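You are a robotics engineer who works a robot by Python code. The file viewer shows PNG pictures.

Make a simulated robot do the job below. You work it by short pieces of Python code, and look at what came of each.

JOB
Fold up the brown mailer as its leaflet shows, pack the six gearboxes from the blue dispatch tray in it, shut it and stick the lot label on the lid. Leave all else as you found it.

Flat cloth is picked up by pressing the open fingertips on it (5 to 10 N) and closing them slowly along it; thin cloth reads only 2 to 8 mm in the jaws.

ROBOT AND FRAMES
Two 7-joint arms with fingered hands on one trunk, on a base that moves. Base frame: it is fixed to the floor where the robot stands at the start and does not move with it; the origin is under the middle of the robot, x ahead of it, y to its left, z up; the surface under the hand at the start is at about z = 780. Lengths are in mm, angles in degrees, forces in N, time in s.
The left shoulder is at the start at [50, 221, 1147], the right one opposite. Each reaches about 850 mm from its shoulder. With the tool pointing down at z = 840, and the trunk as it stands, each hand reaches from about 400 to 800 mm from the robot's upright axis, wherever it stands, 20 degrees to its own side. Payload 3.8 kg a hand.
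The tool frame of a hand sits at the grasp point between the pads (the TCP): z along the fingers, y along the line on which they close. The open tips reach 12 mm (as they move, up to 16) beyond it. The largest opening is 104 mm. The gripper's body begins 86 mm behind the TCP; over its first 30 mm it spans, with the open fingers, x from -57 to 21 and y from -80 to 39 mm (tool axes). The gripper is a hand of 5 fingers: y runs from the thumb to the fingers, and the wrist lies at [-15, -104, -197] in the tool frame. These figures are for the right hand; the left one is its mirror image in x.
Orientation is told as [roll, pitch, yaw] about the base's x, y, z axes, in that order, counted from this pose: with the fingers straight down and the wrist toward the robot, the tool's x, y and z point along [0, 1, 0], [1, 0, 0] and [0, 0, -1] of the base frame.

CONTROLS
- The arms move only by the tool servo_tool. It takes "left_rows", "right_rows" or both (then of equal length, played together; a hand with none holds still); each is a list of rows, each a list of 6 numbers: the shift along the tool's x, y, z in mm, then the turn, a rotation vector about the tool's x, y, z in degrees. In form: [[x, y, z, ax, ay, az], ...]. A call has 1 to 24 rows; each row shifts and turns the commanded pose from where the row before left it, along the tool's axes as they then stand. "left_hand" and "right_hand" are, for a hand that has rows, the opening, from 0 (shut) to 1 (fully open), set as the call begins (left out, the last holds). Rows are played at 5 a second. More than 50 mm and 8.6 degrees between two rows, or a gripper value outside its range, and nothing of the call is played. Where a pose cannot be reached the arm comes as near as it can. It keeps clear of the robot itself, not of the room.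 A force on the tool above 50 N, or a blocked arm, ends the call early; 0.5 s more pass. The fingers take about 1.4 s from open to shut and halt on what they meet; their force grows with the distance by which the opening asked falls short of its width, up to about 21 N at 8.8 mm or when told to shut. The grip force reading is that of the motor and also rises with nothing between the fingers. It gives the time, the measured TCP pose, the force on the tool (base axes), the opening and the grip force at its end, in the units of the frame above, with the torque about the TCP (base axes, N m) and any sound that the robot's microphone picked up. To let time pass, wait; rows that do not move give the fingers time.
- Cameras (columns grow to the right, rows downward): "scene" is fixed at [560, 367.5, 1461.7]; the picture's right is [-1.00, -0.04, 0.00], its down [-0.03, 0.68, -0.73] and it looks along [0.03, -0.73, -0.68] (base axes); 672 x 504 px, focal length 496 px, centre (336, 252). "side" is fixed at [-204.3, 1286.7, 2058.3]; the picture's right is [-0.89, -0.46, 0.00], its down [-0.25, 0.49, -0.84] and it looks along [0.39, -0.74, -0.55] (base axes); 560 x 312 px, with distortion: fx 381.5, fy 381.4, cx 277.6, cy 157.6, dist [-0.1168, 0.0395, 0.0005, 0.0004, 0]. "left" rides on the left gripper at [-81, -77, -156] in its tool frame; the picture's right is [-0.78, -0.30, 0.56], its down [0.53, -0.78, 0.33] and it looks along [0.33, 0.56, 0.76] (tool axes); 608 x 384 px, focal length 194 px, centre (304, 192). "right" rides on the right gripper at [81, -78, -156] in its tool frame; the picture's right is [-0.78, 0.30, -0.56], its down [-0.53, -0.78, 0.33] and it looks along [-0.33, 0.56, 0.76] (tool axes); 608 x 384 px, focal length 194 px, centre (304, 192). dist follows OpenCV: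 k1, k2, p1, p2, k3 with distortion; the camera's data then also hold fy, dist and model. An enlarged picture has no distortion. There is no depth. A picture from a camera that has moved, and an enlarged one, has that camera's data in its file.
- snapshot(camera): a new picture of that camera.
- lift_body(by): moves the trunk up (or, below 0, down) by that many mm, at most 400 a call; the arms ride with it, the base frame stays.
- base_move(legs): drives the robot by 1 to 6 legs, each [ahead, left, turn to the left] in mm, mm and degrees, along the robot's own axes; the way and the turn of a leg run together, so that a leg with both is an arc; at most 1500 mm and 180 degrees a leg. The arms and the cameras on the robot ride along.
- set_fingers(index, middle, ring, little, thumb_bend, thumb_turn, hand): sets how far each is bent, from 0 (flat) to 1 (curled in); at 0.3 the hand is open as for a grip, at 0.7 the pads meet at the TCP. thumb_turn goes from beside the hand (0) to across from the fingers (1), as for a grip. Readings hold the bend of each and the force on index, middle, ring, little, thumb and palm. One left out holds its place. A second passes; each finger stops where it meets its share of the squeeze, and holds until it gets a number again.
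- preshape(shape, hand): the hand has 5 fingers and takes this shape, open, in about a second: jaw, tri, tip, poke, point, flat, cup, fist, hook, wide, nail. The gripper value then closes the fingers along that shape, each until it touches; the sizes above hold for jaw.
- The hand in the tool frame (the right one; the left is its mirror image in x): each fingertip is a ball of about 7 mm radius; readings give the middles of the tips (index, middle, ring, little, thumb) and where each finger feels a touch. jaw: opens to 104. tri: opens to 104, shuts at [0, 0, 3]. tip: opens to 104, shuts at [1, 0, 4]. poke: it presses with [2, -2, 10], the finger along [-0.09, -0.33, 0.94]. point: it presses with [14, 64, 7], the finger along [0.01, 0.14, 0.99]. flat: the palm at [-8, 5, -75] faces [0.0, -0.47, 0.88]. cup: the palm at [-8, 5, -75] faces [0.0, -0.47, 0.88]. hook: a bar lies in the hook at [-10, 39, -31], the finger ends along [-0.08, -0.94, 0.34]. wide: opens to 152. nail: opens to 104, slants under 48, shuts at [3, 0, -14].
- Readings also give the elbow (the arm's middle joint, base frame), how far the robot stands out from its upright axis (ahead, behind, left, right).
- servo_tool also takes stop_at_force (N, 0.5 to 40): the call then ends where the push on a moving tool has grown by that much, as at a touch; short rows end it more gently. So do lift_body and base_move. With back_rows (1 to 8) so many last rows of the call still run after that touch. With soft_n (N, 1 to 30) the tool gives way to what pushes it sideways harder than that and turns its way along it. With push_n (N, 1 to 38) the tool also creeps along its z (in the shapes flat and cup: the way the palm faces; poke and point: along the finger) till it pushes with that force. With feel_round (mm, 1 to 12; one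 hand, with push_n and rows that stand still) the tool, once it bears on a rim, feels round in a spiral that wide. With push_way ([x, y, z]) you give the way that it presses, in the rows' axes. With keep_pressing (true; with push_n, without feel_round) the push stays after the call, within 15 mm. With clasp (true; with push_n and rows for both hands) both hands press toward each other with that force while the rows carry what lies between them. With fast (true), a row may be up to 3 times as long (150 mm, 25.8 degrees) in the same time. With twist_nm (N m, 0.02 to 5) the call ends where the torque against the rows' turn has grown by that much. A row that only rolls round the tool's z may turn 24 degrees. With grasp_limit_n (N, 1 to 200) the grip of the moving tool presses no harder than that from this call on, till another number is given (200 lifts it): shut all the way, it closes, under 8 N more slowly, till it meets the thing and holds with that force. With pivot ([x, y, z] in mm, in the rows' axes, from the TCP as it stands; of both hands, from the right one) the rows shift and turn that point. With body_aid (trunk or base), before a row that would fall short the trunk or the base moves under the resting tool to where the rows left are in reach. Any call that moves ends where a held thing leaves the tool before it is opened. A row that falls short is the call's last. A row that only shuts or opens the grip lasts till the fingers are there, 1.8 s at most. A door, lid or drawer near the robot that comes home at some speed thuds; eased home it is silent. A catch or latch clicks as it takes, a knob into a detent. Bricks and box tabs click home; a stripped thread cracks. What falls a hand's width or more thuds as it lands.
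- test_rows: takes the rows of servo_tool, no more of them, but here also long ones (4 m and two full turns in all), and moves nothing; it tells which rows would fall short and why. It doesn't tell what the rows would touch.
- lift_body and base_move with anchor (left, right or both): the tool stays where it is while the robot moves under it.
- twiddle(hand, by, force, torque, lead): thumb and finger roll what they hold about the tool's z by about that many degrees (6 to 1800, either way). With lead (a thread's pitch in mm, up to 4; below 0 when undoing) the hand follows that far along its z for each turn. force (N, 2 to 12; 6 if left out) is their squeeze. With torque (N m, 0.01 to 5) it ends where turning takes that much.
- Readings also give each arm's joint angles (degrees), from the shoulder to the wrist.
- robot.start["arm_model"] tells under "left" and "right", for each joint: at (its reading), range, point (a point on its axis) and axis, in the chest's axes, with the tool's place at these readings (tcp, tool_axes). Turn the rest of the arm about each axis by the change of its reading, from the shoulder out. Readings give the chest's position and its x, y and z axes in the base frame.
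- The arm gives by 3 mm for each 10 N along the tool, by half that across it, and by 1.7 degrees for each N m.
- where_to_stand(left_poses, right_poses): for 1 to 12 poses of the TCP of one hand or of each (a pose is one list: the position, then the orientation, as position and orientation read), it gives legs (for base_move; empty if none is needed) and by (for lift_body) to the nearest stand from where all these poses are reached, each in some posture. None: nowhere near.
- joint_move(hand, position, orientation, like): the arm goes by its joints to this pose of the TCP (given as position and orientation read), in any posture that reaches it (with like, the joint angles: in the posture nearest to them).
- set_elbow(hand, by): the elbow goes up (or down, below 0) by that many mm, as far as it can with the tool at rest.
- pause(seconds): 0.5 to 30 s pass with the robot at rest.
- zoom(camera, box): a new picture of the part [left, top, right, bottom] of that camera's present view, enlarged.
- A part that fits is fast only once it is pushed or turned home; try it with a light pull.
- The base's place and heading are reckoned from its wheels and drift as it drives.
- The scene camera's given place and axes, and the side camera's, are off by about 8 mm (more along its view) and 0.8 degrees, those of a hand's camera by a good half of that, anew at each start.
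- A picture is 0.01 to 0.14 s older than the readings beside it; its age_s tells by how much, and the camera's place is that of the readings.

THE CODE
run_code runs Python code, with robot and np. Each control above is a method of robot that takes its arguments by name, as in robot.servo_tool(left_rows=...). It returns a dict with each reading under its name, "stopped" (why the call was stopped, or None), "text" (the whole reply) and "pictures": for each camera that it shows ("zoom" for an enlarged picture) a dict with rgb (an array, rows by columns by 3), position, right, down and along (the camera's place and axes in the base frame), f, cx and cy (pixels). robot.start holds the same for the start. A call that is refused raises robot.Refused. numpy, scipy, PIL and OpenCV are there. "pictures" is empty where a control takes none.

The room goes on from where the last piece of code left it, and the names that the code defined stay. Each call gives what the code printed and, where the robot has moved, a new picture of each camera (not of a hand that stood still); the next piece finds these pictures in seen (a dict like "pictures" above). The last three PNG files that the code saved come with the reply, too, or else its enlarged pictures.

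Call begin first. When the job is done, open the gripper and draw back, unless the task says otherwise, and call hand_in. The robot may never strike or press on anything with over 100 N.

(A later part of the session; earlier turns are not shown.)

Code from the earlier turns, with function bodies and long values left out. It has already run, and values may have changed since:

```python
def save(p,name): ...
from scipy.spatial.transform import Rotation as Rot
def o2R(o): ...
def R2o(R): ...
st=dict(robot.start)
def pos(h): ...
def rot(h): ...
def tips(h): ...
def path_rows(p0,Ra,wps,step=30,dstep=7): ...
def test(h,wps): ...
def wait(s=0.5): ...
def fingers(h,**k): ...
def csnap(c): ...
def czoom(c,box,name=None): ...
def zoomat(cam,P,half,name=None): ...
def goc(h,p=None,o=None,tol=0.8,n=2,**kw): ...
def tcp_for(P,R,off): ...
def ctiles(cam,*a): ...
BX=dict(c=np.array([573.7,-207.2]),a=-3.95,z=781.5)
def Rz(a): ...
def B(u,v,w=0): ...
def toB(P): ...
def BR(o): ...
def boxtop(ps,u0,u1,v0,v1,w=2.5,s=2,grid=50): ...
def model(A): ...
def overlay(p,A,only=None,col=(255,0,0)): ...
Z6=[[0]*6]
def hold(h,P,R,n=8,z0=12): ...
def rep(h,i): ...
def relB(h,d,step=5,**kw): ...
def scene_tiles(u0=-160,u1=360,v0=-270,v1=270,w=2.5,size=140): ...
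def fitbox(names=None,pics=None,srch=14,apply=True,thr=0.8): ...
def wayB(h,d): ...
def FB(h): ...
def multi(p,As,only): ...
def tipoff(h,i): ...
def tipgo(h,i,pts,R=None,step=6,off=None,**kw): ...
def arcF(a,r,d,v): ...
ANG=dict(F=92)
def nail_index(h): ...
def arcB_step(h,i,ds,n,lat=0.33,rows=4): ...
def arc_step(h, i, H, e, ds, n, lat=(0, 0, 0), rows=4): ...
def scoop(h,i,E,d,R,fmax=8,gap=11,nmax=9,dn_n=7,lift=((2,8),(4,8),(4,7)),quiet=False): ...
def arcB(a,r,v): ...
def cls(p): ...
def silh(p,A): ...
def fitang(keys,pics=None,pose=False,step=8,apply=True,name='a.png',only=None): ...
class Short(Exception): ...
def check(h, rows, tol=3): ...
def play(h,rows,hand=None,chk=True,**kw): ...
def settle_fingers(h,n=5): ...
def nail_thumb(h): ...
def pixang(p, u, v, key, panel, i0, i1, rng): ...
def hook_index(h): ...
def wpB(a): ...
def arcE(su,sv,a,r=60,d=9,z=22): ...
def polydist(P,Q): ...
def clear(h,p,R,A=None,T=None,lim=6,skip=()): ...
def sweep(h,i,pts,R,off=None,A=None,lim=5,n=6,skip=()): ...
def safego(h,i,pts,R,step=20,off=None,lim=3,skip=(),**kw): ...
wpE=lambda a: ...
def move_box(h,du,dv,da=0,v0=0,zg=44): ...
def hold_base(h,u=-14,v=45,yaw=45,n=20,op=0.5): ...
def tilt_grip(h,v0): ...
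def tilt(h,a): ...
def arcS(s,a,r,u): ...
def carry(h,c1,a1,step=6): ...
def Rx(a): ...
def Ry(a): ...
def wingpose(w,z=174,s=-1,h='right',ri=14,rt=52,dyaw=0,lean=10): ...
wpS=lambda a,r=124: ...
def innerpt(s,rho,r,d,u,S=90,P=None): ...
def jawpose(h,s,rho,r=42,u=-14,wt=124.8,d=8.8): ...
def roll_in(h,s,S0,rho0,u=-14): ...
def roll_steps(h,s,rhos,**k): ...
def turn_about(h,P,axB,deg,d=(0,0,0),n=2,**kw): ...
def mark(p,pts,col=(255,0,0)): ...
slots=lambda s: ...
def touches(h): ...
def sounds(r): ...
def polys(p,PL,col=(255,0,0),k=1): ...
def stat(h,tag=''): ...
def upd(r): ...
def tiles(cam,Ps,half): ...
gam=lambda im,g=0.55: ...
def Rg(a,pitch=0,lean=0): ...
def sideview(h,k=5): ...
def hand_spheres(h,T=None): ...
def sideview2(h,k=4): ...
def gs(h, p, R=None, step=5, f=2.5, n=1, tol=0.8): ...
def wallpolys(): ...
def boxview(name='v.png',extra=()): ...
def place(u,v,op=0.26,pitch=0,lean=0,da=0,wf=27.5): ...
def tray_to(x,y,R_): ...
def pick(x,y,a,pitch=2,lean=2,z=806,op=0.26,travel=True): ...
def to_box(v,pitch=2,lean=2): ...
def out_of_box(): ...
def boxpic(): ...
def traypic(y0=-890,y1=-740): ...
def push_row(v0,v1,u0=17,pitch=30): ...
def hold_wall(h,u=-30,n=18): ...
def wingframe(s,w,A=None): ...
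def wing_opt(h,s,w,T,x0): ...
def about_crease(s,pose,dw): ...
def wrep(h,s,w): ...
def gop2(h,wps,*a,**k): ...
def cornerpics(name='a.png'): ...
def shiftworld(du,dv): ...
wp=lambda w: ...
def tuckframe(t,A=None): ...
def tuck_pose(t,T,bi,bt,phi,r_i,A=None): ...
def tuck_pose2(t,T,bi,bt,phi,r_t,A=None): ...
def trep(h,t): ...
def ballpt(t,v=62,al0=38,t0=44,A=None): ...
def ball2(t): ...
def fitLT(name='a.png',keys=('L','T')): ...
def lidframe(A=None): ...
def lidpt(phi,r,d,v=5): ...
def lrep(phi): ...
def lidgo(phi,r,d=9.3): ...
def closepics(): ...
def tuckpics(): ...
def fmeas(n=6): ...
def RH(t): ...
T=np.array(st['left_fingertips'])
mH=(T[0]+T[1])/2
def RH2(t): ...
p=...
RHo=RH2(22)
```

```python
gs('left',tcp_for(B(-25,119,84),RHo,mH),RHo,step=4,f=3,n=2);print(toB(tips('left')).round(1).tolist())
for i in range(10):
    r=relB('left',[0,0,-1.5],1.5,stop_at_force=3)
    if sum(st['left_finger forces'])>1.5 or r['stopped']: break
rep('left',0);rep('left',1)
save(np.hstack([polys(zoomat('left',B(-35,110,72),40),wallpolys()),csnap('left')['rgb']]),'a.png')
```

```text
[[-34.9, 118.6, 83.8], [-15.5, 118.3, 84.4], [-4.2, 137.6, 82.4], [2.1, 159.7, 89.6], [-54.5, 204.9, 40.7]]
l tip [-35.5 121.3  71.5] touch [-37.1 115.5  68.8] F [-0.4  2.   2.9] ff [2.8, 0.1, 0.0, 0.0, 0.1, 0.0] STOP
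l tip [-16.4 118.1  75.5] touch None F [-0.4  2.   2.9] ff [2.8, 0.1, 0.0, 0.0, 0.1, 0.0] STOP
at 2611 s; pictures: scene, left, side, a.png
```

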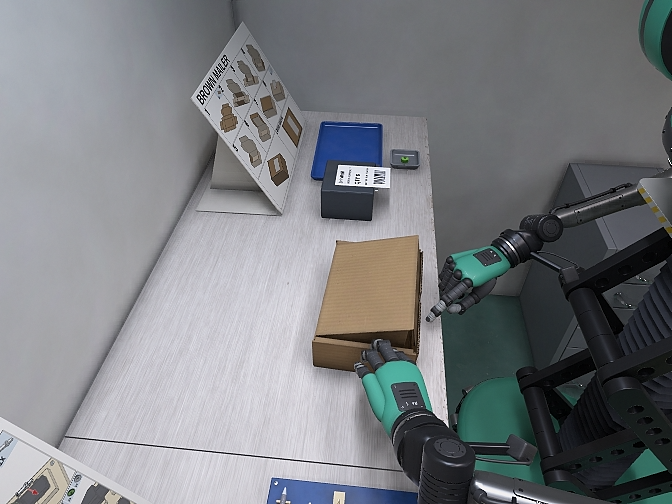

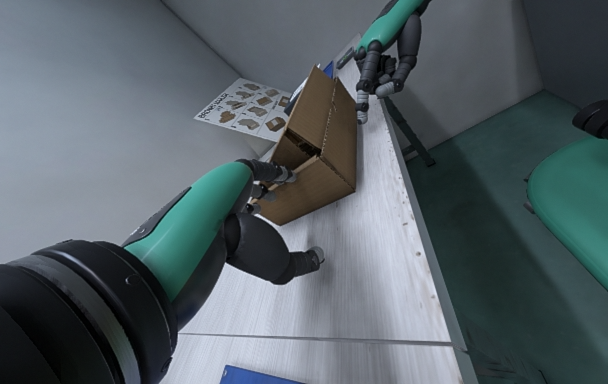

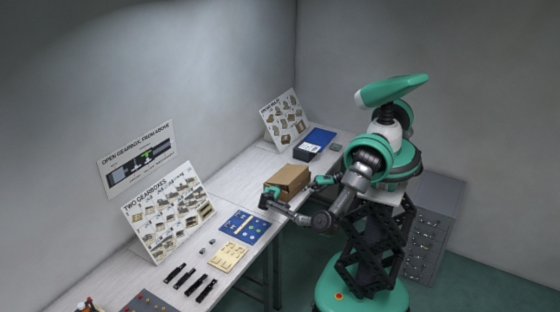

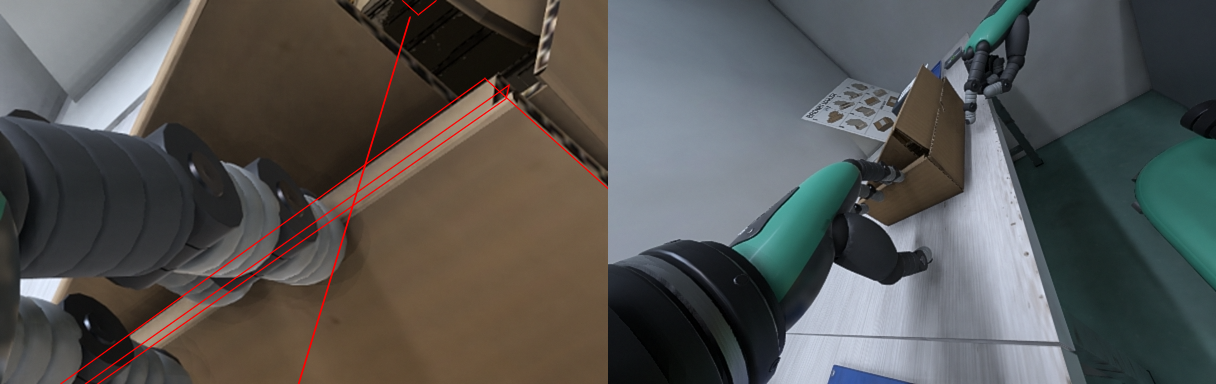

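```python
relB('left',[0,1,9],3);wait(0.5)
mH=(tipoff('left',0)+tipoff('left',1))/2
gs('left',tcp_for(B(-25,113.5,82),RHo,mH),RHo,step=3,f=2,n=3);print(toB(tips('left')).round(1).tolist(),st['left_finger forces'])
for i in range(8):
    r=relB('left',[0,0,-1.5],1.5,stop_at_force=3)
    if sum(st['left_finger forces'])>1.5 or r['stopped']: break
rep('left',0);rep('left',1)
r=play('left',Z6*8,push_n=8,push_way=wayB('left',[0,0,-1]));rep('left',0);rep('left',1)
save(np.hstack([polys(zoomat('left',B(-35,110,72),40),wallpolys()),csnap('left')['rgb']]),'a.png')
```

```text
[[-34.2, 112.6, 82.2], [-15.5, 112.5, 84.7], [-3.3, 131.5, 81.4], [3.0, 153.6, 88.6], [-53.7, 198.7, 39.8]] [0.0, 0.0, 0.0, 0.0, 0.1, 0.0]
l tip [-34.8 112.9  72.8] touch [-34.8 112.2  68.2] F [-0.5  0.2  2.2] ff [2.1, 0.7, 0.0, 0.0, 0.0, 0.0] 
l tip [-14.3 112.2  74.1] touch [-15.4 111.9  67.9] F [-0.5  0.2  2.2] ff [2.1, 0.7, 0.0, 0.0, 0.0, 0.0] 
l tip [-33.7 109.1  72.8] touch [-34.1 110.3  68.4] F [-0.6  0.   8.8] ff [6.6, 1.8, 0.1, 0.0, 0.0, 0.1] 
l tip [-15.6 111.9  73.9] touch [-14.5 110.3  68.2] F [-0.6  0.   8.8] ff [6.6, 1.8, 0.1, 0.0, 0.0, 0.1]
at 2622 s; pictures: scene, left, side, a.png
```

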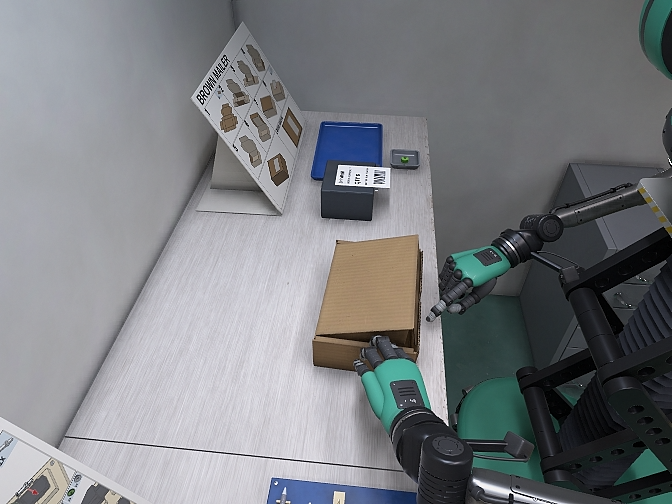

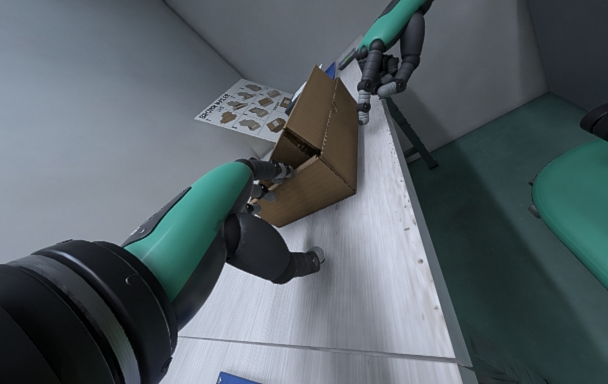

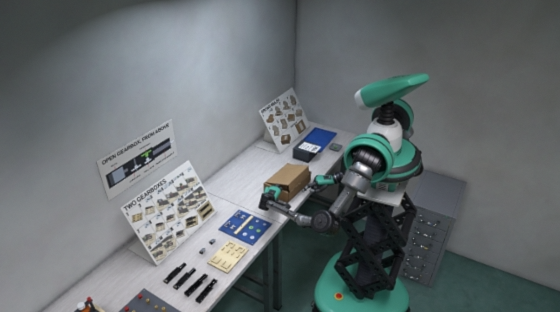

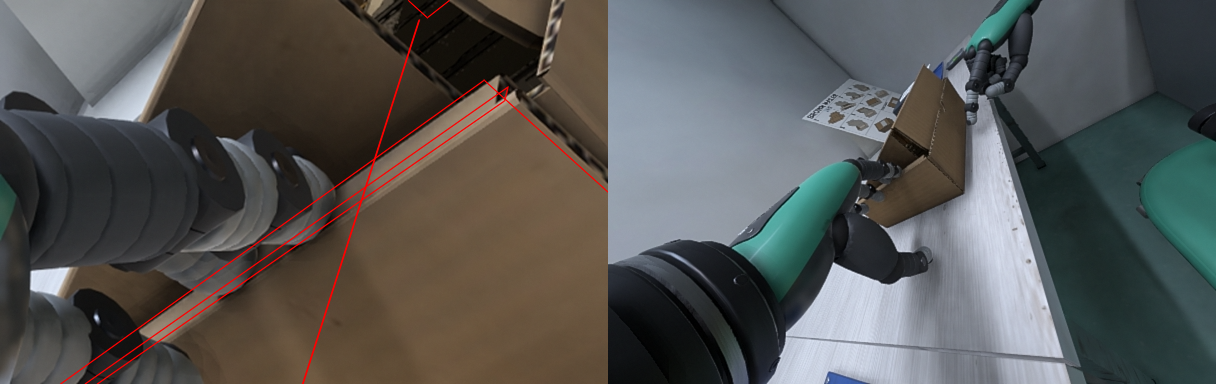

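```python
r=play('left',Z6*8,push_n=14,push_way=wayB('left',[0,0,-1]),keep_pressing=True);rep('left',0);rep('left',1)
def tk(phi,T,e,n,v,Bk=None):
    b=np.radians((ANG['B'] if Bk is None else Bk)-90);f=np.radians(phi);g=np.radians(phi-T)
    q=np.array([77.2-65*np.sin(b),1.5+65*np.cos(b)])+149.5*np.array([-np.cos(f),np.sin(f)])+e*np.array([-np.cos(g),np.sin(g)])+n*np.array([np.sin(g),np.cos(g)])
    return (q[0],v,q[1])
def RA(phi,p0=-70,yw=18): return Rz(BX['a'])@Ry(phi-16)@o2R([0,p0,yw])
offS=tipoff('right',0)
W=[(tcp_for(B(*tk(16,98,12,30,25)),RA(16),offS),RA(16))]+[(tcp_for(B(*tk(ph,99,12,8.7,25,84)),RA(ph),offS),RA(ph)) for ph in (16,30,45,60,70)]
print(test('right',W)[:300]);print(R2o(RA(70)))
for w,ph in zip(W,(16,16,30,45,60,70)): print(ph,clear('right',w[0],w[1],dict(ANG,B=84,L=96-ph,T=99),lim=10))
A=fitang(['B','L','T'],[zoomat('scene',B(0,0,60),100),zoomat('left',B(-10,20,70),110),zoomat('right',B(-20,20,70),110)],pose=True,step=1,apply=True,name='b.png')
```

```text
l tip [-34.5 111.2  73. ] touch [-34.6 109.5  69.7] F [-1.1  1.5 14. ] ff [5.2, 8.8, 0.0, 0.1, 0.1, 0.1] 
l tip [-13.6 112.7  72.9] touch [-13.4 113.7  66.9] F [-1.1  1.5 14. ] ff [5.2, 8.8, 0.0, 0.1, 0.1, 0.1] 
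right hand would fall short: row 1, 2, 4, 6 (row 1: the arm would meet the robot's body; short by 29.0 mm and 19.0 degrees; another posture of the arm reaches the last pose; with body_aid the robot looks for a place from which the rows are in reach)
right fingertips at the last pose, as now bent (ba
[ 15.1 -16.8  -1. ]
16 
16 index_tip/L:6 index_tip/T:0
30 index_tip/L:6 index_tip/T:0
45 index_tip/L:6 index_tip/T:0
60 index_tip/L:6 index_tip/T:0
70 index_tip/L:6 index_tip/T:0
fitang {'B': 91.5, 'L': 71.9, 'T': 96.2} [ 518.6 -212.3] -7.17 cost 5659
at 2624 s; pictures: scene, left, side, b.png
```

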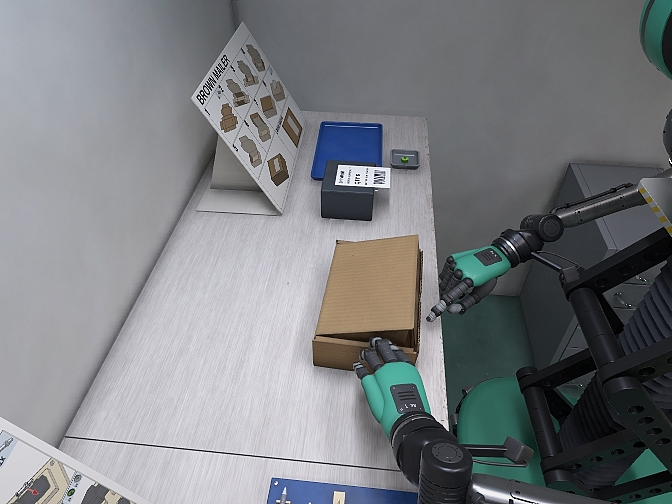

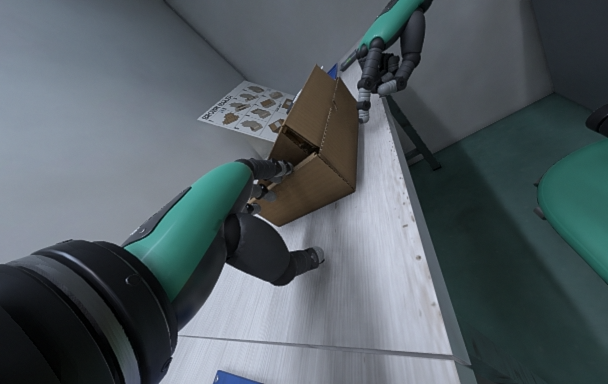

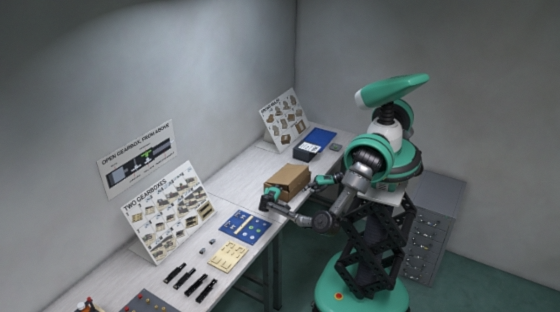

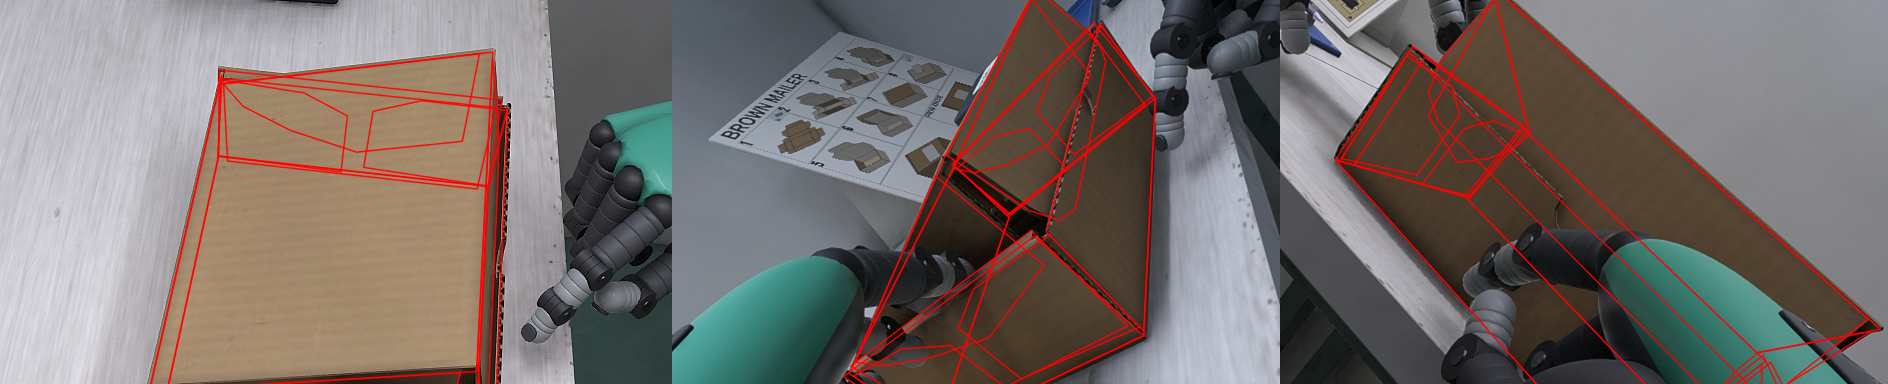

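```python
def RA(phi,p0,yw,fr): return Rz(BX['a'])@Ry((phi-16)*fr)@o2R([0,p0,yw])
for p0,yw,fr,v in [(-60,35,0,10),(-60,45,0,20),(-50,40,0,10),(-70,40,0,20),(-70,40,0.5,20),(-60,45,0.5,20),(-70,45,1,20),(-60,30,0,-10)]:
    W=[(tcp_for(B(*tk(16,98,12,30,v)),RA(16,p0,yw,fr),offS),RA(16,p0,yw,fr))]+[(tcp_for(B(*tk(ph,99,12,8.7,v,84)),RA(ph,p0,yw,fr),offS),RA(ph,p0,yw,fr)) for ph in (16,30,45,60,70)]
    print(p0,yw,fr,v,test('right',W)[:130].replace('\n',' '))
    print('    ',[clear('right',w[0],w[1],dict(ANG,B=84,L=96-ph,T=99),lim=6).replace('index_tip/T:0','') for w,ph in zip(W,(16,16,30,45,60,70))])
save(csnap('left')['rgb'],'a.png')
```

```text
-60 35 0 10 every row is in reach right fingertips at the last pose, as now bent (base frame): [[539.0, -204.0, 987.0], [476.0, -264.0, 956.0]
     ['', 'ring/F:5 little/F:4 ', 'index_tip/T:-0', 'index_tip/T:-0 ring/T:3 little/T:4', ' middle/T:-3 ring/T:-7 little/T:-6 little_tip/T:-2 thumb/T:2 thumb_tip/T:3', ' middle/T:-9 ring/T:-8 ring_tip/T:6 little/T:-9 little_tip/T:-1 thumb/T:-4 thumb_tip/T:-4']
-60 45 0 20 every row is in reach right fingertips at the last pose, as now bent (base frame): [[540.0, -194.0, 987.0], [489.0, -264.0, 956.0]
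     ['', 'middle/F:1 ring/F:-6 little/F:-6 little_tip/F:2  little/T:4', 'index_tip/T:-0 ring/T:1 little/T:-2 little_tip/T:6', 'index_tip/T:-0 middle/T:-0 middle_tip/T:5 ring/T:-7 ring_tip/T:2 little/T:-8 little_tip/T:-6', ' middle/T:-9 middle_tip/T:-1 ring/T:-9 ring_tip/T:-5 little/T:-9 little_tip/T:-8 thumb/T:-2 thumb_tip/T:-2', ' middle/T:-8 middle_tip/T:-2 ring/T:-8 ring_tip/T:-6 little/T:-8 little_tip/T:-7 thumb/T:-8 thumb_tip/T:-8']
-50 40 0 10 every row is in reach right fingertips at the last pose, as now bent (base frame): [[539.0, -204.0, 987.0], [478.0, -272.0, 971.0]
     ['', '', 'index_tip/T:-0', 'index_tip/T:-0', ' middle/T:3 ring/T:-1 ring_tip/T:5 little/T:1 little_tip/T:3', ' middle/T:-4 middle_tip/T:-0 ring/T:-6 ring_tip/T:-2 little/T:-4 little_tip/T:-4 thumb/T:0 thumb_tip/T:0']
-70 40 0 20 every row is in reach right fingertips at the last pose, as now bent (base frame): [[540.0, -194.0, 987.0], [488.0, -256.0, 942.0]
     ['', 'middle/F:-2 ring/F:-6 little/F:-9 little_tip/F:5 ', 'ring/F:5 ring_tip/F:5 index_tip/T:-0 middle/T:5 ring/T:-1 little/T:-3', 'index_tip/T:-0 middle/T:-4 ring/T:-9 little/T:-8 little_tip/T:1 thumb/T:5 thumb_tip/T:5', ' middle/T:-9 ring/T:-10 ring_tip/T:6 little/T:-9 little_tip/T:1 palm/T:5 thumb/T:-4 thumb_tip/T:-6', ' middle/T:-10 ring/T:-10 palm/T:-2 little/T:-9 thumb/T:-0 thumb_tip/T:-9']
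-70 40 0.5 20 every row is in reach right fingertips at the last pose, as now bent (base frame): [[540.0, -194.0, 987.0], [473.0, -254.0, 967.0]
     ['', 'middle/F:-2 ring/F:-6 little/F:-9 little_tip/F:5 ', 'index_tip/T:-0 ring/T:4 little/T:2', 'index_tip/T:-0 middle/T:5 ring/T:-1 little/T:-3', ' middle/T:-0 ring/T:-6 little/T:-8 little_tip/T:2', ' middle/T:-3 ring/T:-10 little/T:-9 little_tip/T:1']
-60 45 0.5 20 every row is in reach right fingertips at the last pose, as now bent (base frame): [[540.0, -194.0, 987.0], [479.0, -263.0, 979.0]
     ['', 'middle/F:1 ring/F:-6 little/F:-6 little_tip/F:2  little/T:4', 'index_tip/T:-0 ring/T:5 little/T:1', 'index_tip/T:-0 ring/T:1 little/T:-2 little_tip/T:6', ' middle/T:3 ring/T:-3 little/T:-6 little_tip/T:-0', ' middle/T:1 ring/T:-6 ring_tip/T:3 little/T:-8 little_tip/T:-4']
-70 45 1 20 every row is in reach right fingertips at the last pose, as now bent (base frame): [[540.0, -194.0, 987.0], [473.0, -258.0, 991.0]
     ['', 'middle/F:-6 ring/F:-9 ring_tip/F:6 little/F:-7 little_tip/F:-3  ring/T:3 little/T:-1', 'index_tip/T:-0 ring/T:3 little/T:-1', 'index_tip/T:-0 ring/T:3 little/T:-1', ' ring/T:3 little/T:-1', ' ring/T:3 little/T:-1']
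-60 30 0 -10 every row is in reach right fingertips at the last pose, as now bent (base frame): [[537.0, -224.0, 987.0], [469.0, -278.0, 956.0]
     ['', '', 'index_tip/T:-0', 'index_tip/T:-0', ' middle/T:-0 ring/T:-4 little/T:-0 thumb/T:4 thumb_tip/T:5', ' middle/T:-8 ring/T:-9 little/T:-7 thumb/T:-2 thumb_tip/T:-3']
at 2624 s; pictures: scene, side, a.png
```

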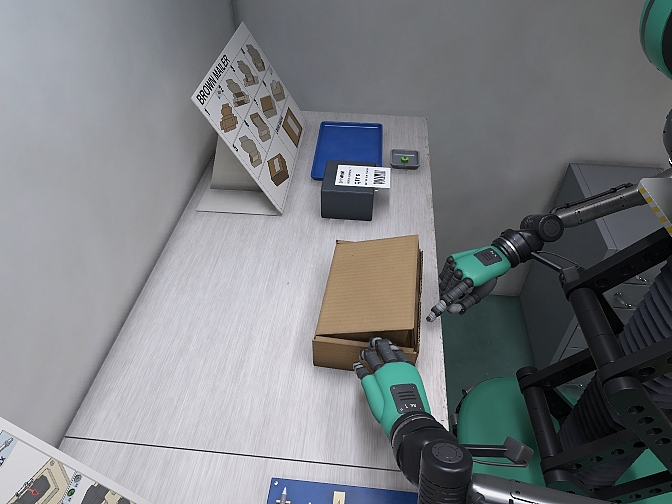

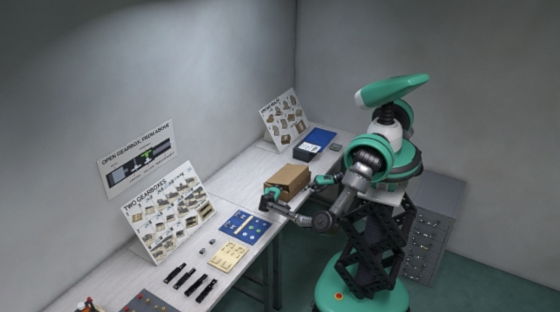

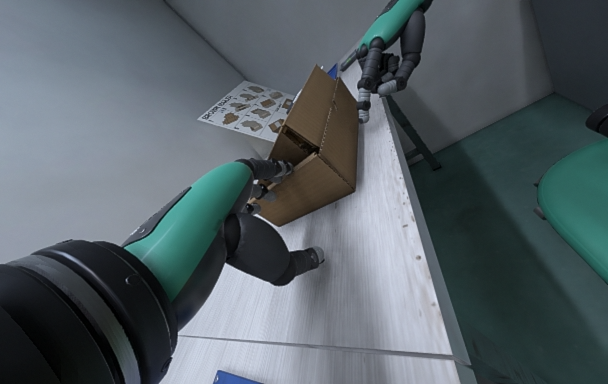

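```python
for p0,yw,fr,v in [(-60,30,1,0),(-60,30,0.8,0),(-55,32,0.8,0),(-65,28,1,0),(-60,30,0.8,15)]:
    W=[(tcp_for(B(*tk(16,98,12,30,v)),RA(16,p0,yw,fr),offS),RA(16,p0,yw,fr))]+[(tcp_for(B(*tk(ph,99,12,8.7,v,84)),RA(ph,p0,yw,fr),offS),RA(ph,p0,yw,fr)) for ph in (16,30,45,60,70)]
    print(p0,yw,fr,v,test('right',W)[:170].replace('\n',' '))
    print('    ',[clear('right',w[0],w[1],dict(ANG,B=84,L=96-ph,T=99),lim=6).replace('index_tip/T:0','') for w,ph in zip(W,(16,16,30,45,60,70))])
save(csnap('left')['rgb'],'a.png')
```

```text
-60 30 1 0 every row is in reach right fingertips at the last pose, as now bent (base frame): [[538.0, -214.0, 987.0], [470.0, -268.0, 1018.0], [469.0, -284.0, 1017.0], [471.0, -297
     ['', '', 'index_tip/T:-0', 'index_tip/T:-0', '', '']
-60 30 0.8 0 every row is in reach right fingertips at the last pose, as now bent (base frame): [[538.0, -214.0, 987.0], [465.0, -268.0, 1006.0], [464.0, -283.0, 1005.0], [467.0, -296
     ['', '', 'index_tip/T:-0', 'index_tip/T:-0', '', '']
-55 32 0.8 0 every row is in reach right fingertips at the last pose, as now bent (base frame): [[538.0, -214.0, 987.0], [470.0, -272.0, 1011.0], [470.0, -287.0, 1011.0], [473.0, -300
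     ['', '', 'index_tip/T:-0', 'index_tip/T:-0', '', '']
-65 28 1 0 right hand would fall short: row 1 (row 1: the arm would meet the robot's body; short by 7.0 mm and 5.0 degrees; another posture of the arm reaches the last pose; with bo
     ['', '', 'index_tip/T:-0', 'index_tip/T:-0', '', '']
-60 30 0.8 15 every row is in reach right fingertips at the last pose, as now bent (base frame): [[540.0, -199.0, 987.0], [467.0, -253.0, 1006.0], [466.0, -268.0, 1005.0], [468.0, -282
     ['', '', 'index_tip/T:-0', 'index_tip/T:-0', '', '']
at 2624 s; pictures: scene, side, a.png
```

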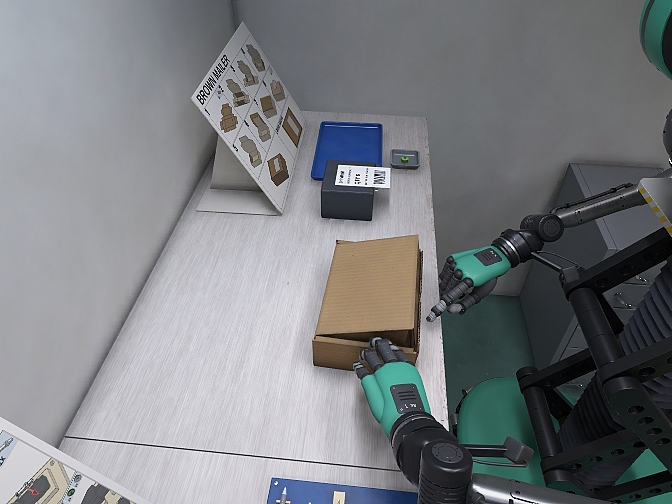

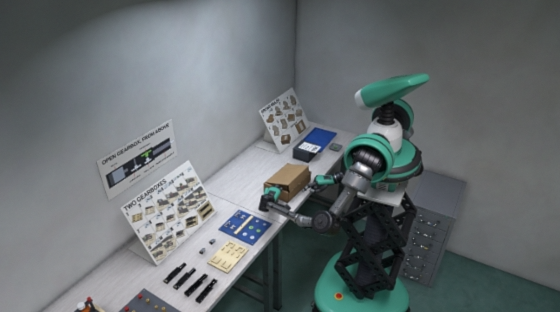

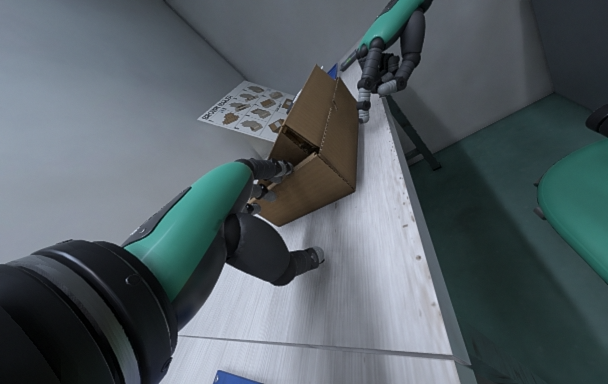

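```python
RAf=lambda ph: RA(ph,-60,31,1)
ph=180-ANG['B']-ANG['L'];print(ph)
safego('right',0,[((-112,0,70),BR([0,-38,35])),(tk(ph,98,12,32,0),RAf(16))],RAf(16),12,offS,stop_at_force=5)
gs('right',tcp_for(B(*tk(ph,98,12,16,0)),RAf(16),offS),RAf(16),step=4,f=2,n=2);rep('right',0)
for i in range(14):
    relB('right',[2*np.cos(np.radians(12)),0,-2*np.sin(np.radians(12))],2,stop_at_force=5)
    rep('right',0)
    if st['right_finger forces'][0]>2.2: break
rep('left',0)
def lpics(P=(-50,0,110)):
    save(np.hstack([overlay(zoomat('left',B(*P),90),ANG,only=['L','T','B','F']),overlay(zoomat('scene',B(0,0,100),110),ANG,only=['L','T','B','F'])[60:444,32:640]]),'a.png')
lpics()
```

```text
16.64999999999999
r tip [-85.8   0.3  99.7] touch None F [ 0.9  0.  -0.4] ff [0.0, 0.1, 0.0, 0.0, 0.1, 0.0] 
r tip [-83.4   1.7 100.1] touch None F [ 0.2  0.  -0.5] ff [0.0, 0.0, 0.0, 0.1, 0.1, 0.1] 
r tip [-81.6   1.9  99.7] touch None F [-0.1  0.8  0.5] ff [0.0, 0.0, 0.0, 0.0, 0.0, 0.1] 
r tip [-78.5   0.4  99.1] touch None F [-0.6 -0.8  0.8] ff [0.1, 0.1, 0.0, 0.0, 0.0, 0.0] 
r tip [-78.    1.7  99.1] touch [-70.4   2.7 101.9] F [-2.7 -0.4  1.7] ff [2.3, 0.1, 0.0, 0.0, 0.0, 0.0] 
l tip [-38.5 109.2  72.8] touch [-38.3 108.3  68.7] F [-0.   0.3 13.8] ff [4.3, 8.9, 0.1, 0.1, 0.0, 0.1]
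at 2633 s; pictures: scene, right, side, a.png
```

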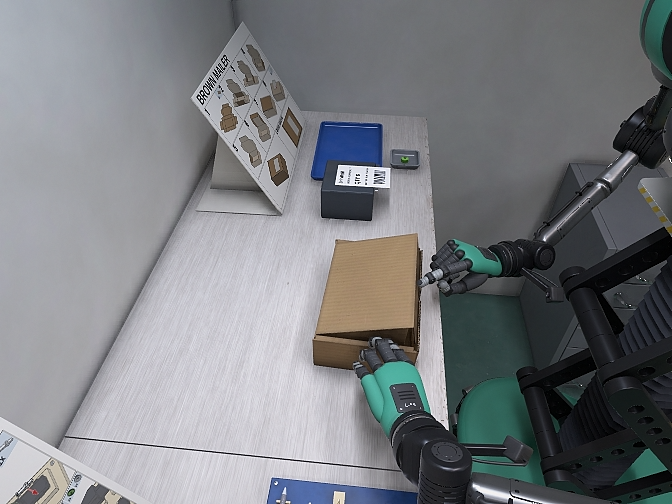

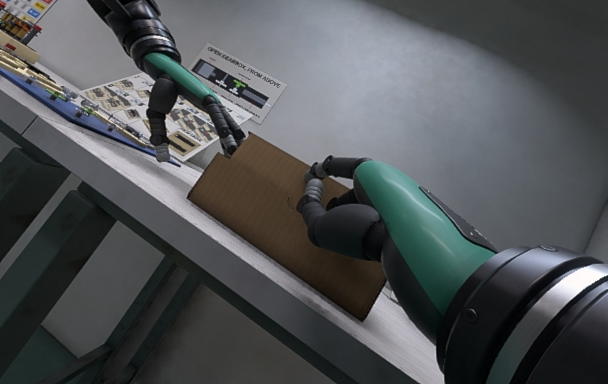

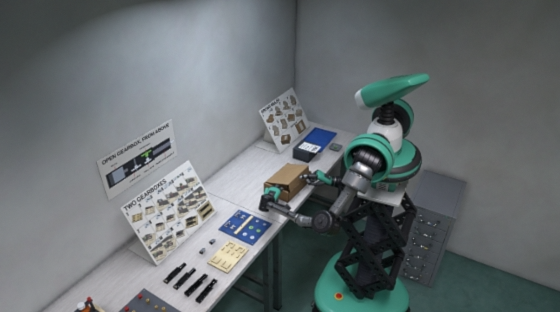

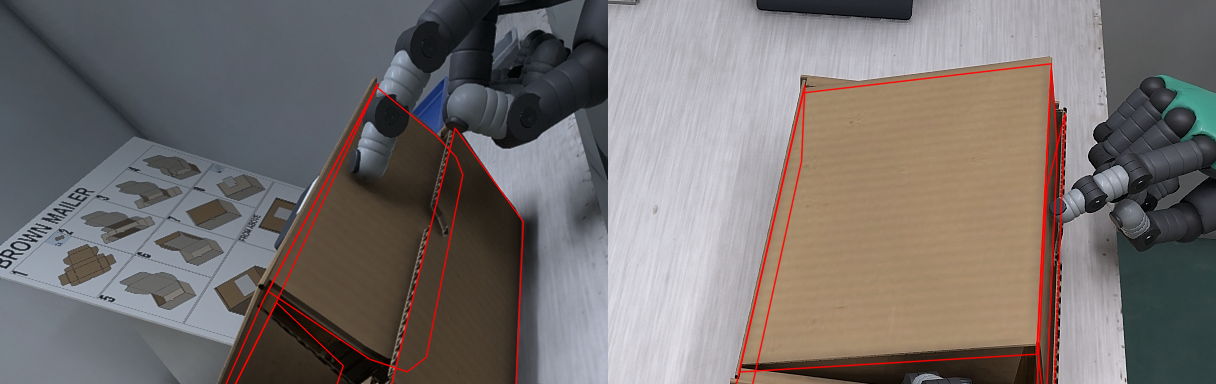

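```python
def arc(h,P,deg,n):
    ax=Rz(BX['a'])@np.array([0,1.,0]);W=[]
    for t in np.linspace(0,1,n+1)[1:]:
        Q=Rot.from_rotvec(np.radians(deg*t)*ax).as_matrix();W.append((P+Q@(pos(h)-P),Q@rot(h),1))
    return path_rows(pos(h),rot(h),W)
HP=B(76,0,66.5)
def tipphi():
    q=toB(tips('right')[0]);d=q[[0,2]]-[76,66.5];return round(np.degrees(np.arctan2(d[1],-d[0])),1),round(np.linalg.norm(d),1)
def lift(deg,n=4.5):
    a=np.radians(tipphi()[0]);way=wayB('right',[np.cos(a),0,-np.sin(a)])
    r=play('right',Z6*3+arc('right',HP,deg,int(abs(deg))),push_n=n,push_way=way);rep('right',0);print(tipphi(),r['stopped'])
print(tipphi());lift(14)
ANG['L']-=14
rep('left',0);lpics()
```

```text
(np.float64(12.0), np.float64(157.4))
r tip [-59.4   2.3 134. ] touch [-49.6   3.8 136.1] F [-3.9  0.3  1.8] ff [4.5, 0.0, 0.1, 0.0, 0.0, 0.0] 
(np.float64(26.5), np.float64(151.2)) None
l tip [-38.7 109.6  73.2] touch [-38.4 109.3  68. ] F [ 1.  -0.2 13.6] ff [5.4, 8.0, 0.0, 0.0, 0.1, 0.1]
at 2637 s; pictures: scene, right, side, a.png
```

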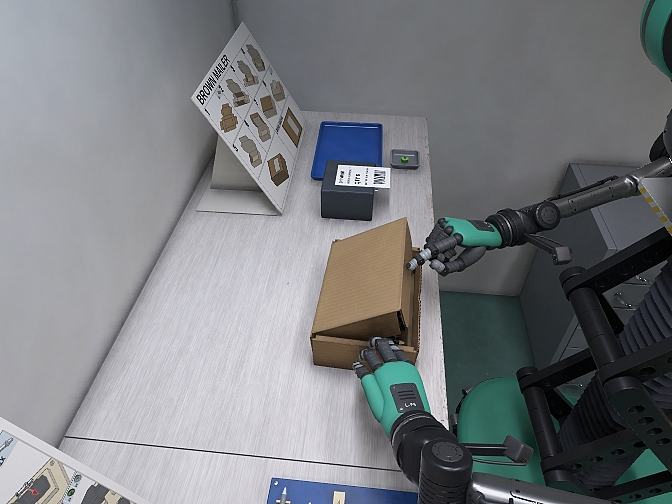

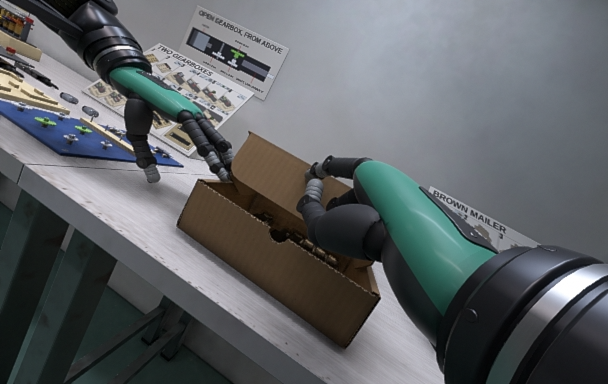

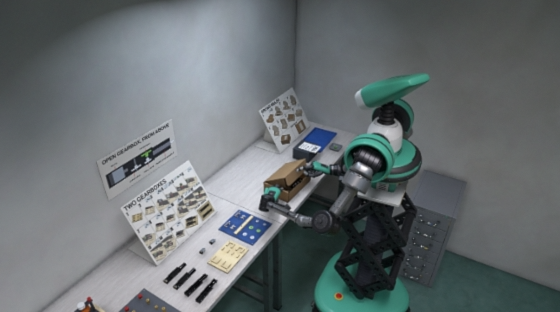

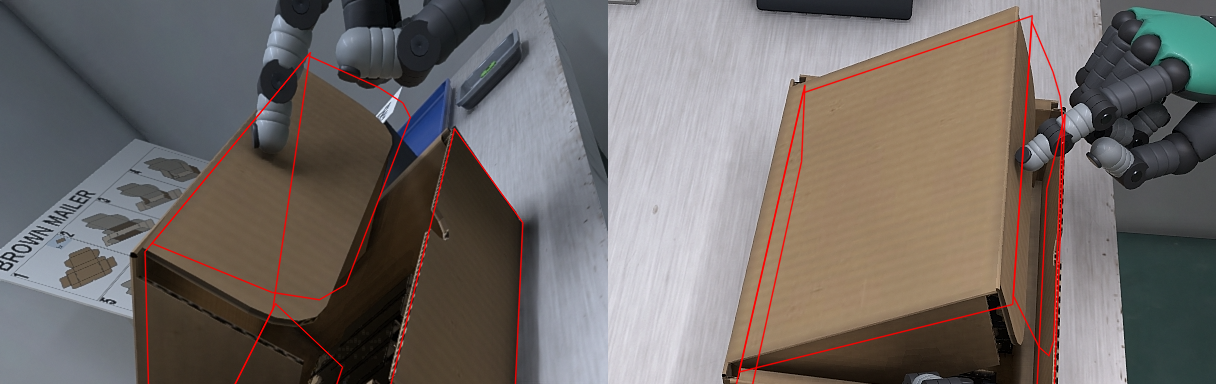

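```python
HP=B(82,0,66.3)
lift(18,4.2);lift(18,4.0)
ANG.update(B=86,L=180-86-67,T=104)
A=fitang(['B','L','T'],[zoomat('scene',B(20,0,120),130),zoomat('left',B(0,0,120),130)],pose=False,step=2,apply=True,name=None)
rep('left',0);lpics((0,0,150))
```

```text
r tip [-44.1   1.3 155.1] touch [-35.6   2.2 153.3] F [-2.1  0.4  1.6] ff [2.7, 0.1, 0.1, 0.0, 0.1, 0.0] STOP
(np.float64(36.4), np.float64(149.2)) stopped in row 14 (right hand): the arm was blocked (forearm on the robot's body); the commanded pose is now the measured one
r tip [-43.8   3.5 153.1] touch [-34.9   4.  152.8] F [-1.1  0.6  0. ] ff [0.9, 0.0, 0.0, 0.0, 0.1, 0.0] STOP
(np.float64(35.9), np.float64(147.8)) stopped in row 5 (left hand): the arm was blocked (hand on something outside); the commanded pose is now the measured one
fitang {'B': 82.8, 'L': 57.3, 'T': 106.0} [ 518.6 -212.3] -7.17 cost 7493
l tip [-41.1 111.6  74. ] touch [-41.  112.   67.4] F [ 1.3 -0.9  0.9] ff [1.5, 0.1, 0.0, 0.0, 0.1, 0.0] STOP
at 2641 s; hardest press of base, trunk or arm so far: 52 N; pictures: scene, right, side, a.png
```

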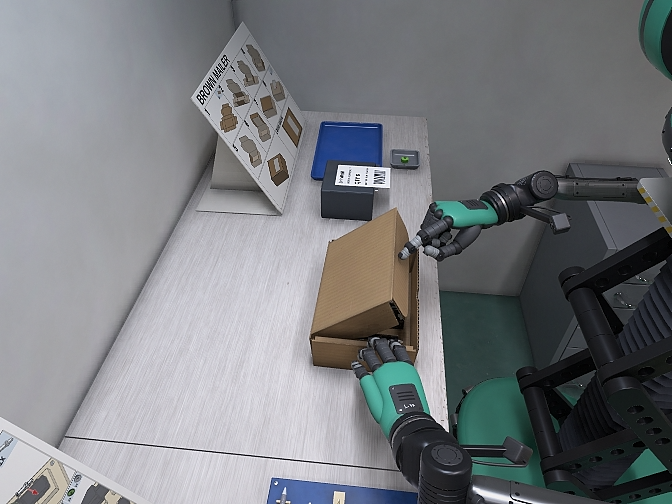

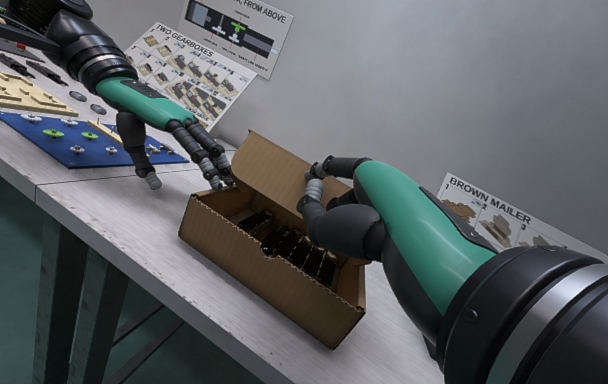

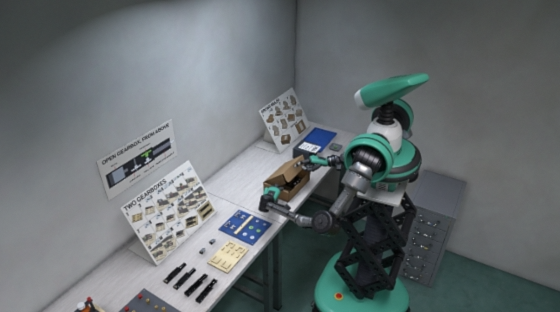

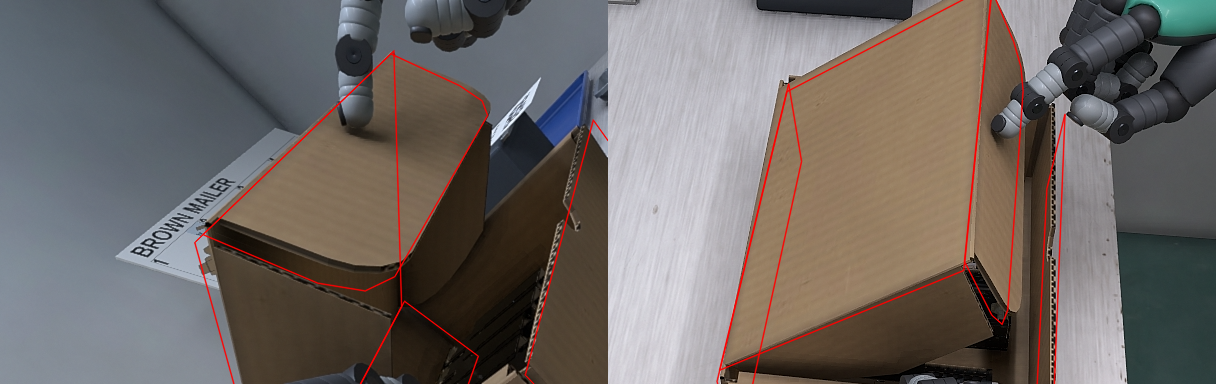

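```python
print(st['text'][:3000])
save(np.vstack([np.hstack([polys(zoomat('left',B(-45,110,62),50),wallpolys()),polys(zoomat('scene',B(0,110,52),70),wallpolys())[60:444,32:640]]),np.hstack([polys(zoomat('right',B(-60,0,52),130),wallpolys()),polys(zoomat('scene',B(0,-110,72),70),wallpolys())[60:444,32:640]])]),'a.png')
save(czoom('side',[270,70,450,250])['rgb'],'b.png')
```

```text
time_s: 2641.4
left_position: [499.3, -30.1, 819.4]
left_orientation: [7.0, -26.0, -80.0]
left_force: [1.2, -1.1, 0.9]
left_torque: [-0.13, 0.01, 0.01]
left_width: 87.1
left_gripper_force: 1.3
left_shape: fingers
left_bend: [0.21, 0.2, 0.3, 0.41, 0.5, 0.98]
left_finger forces: [1.5, 0.1, 0.0, 0.0, 0.1, 0.0]
left_fingertips: [[-18.4, 72.7, -5.3], [11.0, 76.2, 0.2], [27.8, 60.7, -0.8], [41.7, 45.5, -13.4], [-2.4, -28.0, 3.5]]
left_touch: [[-18.9, 69.5, 0.5], -, -, -, -]
left_joint angles: [17.9, 39.7, -26.0, 82.5, 105.9, -58.7, -90.1]
left_elbow: [141.9, 208.0, 1018.6]
right_position: [432.7, -227.6, 892.1]
right_orientation: [14.1, -38.6, 13.2]
right_force: [-1.0, 0.7, 0.0]
right_torque: [0.0, -0.07, 0.03]
right_width: 95.9
right_gripper_force: 0.1
right_shape: point
right_bend: [0.29, 1.0, 1.0, 1.0, 0.98, 0.87]
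right_finger forces: [0.9, 0.0, 0.0, 0.0, 0.1, 0.0]
right_fingertips: [[14.0, 62.6, 0.9], [-10.4, -6.9, -56.2], [-23.2, -9.9, -62.7], [-36.7, -10.0, -66.3], [16.6, 30.4, -27.0]]
right_touch: [[10.1, 69.0, 5.6], -, -, -, -]
right_joint angles: [-28.9, -5.2, -11.6, 125.4, 35.4, -25.5, -36.2]
right_elbow: [-73.3, -377.7, 974.8]
right joints allow a turn about the tool's z of: [0.0, -310.0]
the right forearm leant on something, up to 57 N
trunk travel left (down, up): [-311.0, 145.0]
robot x, y, heading: [29.7, -190.6, -0.1]
stands out: [523.0, 362.0, 472.0, 337.0]
chest position: [17.1, -189.1, 1240.0]
chest axes: [[0.9984, -0.0025, -0.057], [0.0025, 1.0, 0.0], [0.057, -0.0001, 0.9984]]
hardest press of base, trunk or arm so far: 52 N
stops so far: 2
stopped in row 5 (left hand): the arm was blocked (hand on something outside); the commanded pose is now the measured one
at 2641 s; hardest press of base, trunk or arm so far: 52 N; pictures: a.png, b.png
```

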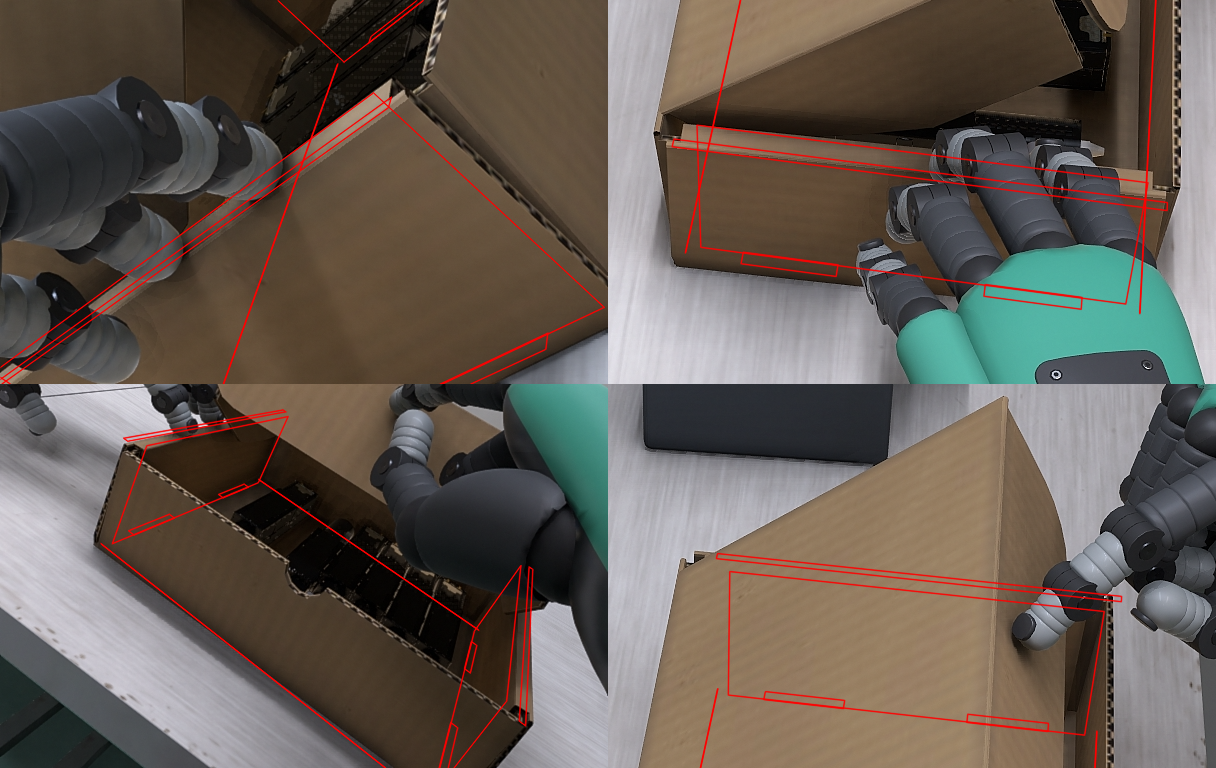

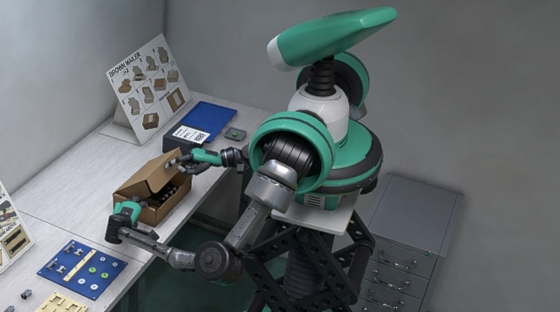

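```python
r=upd(robot.set_elbow(hand='right',by=90));print(r['stopped'],st['right_elbow'],st['right_joint angles']);rep('right',0)
print([l for l in r['text'].split('\n') if 'leant' in l or 'hardest' in l or 'stop' in l or 'elbow' in l])
lpics((-20,0,130))
```

```text
None [76.2, -608.8, 1024.8] [4.3, 47.5, -52.4, 125.2, -46.0, -35.6, 90.6]
r tip [-44.6   2.5 153.9] touch [-34.4   4.  153.1] F [-0.9 -0.3  0.8] ff [1.8, 0.1, 0.0, 0.1, 0.0, 0.1] 
['left_elbow: [144.6, 207.1, 1021.7]', 'right_elbow: [76.2, -608.8, 1024.8]', 'hardest press of base, trunk or arm so far: 52 N', 'stops so far: 2']
at 2644 s; hardest press of base, trunk or arm so far: 52 N; pictures: scene, side, a.png
```

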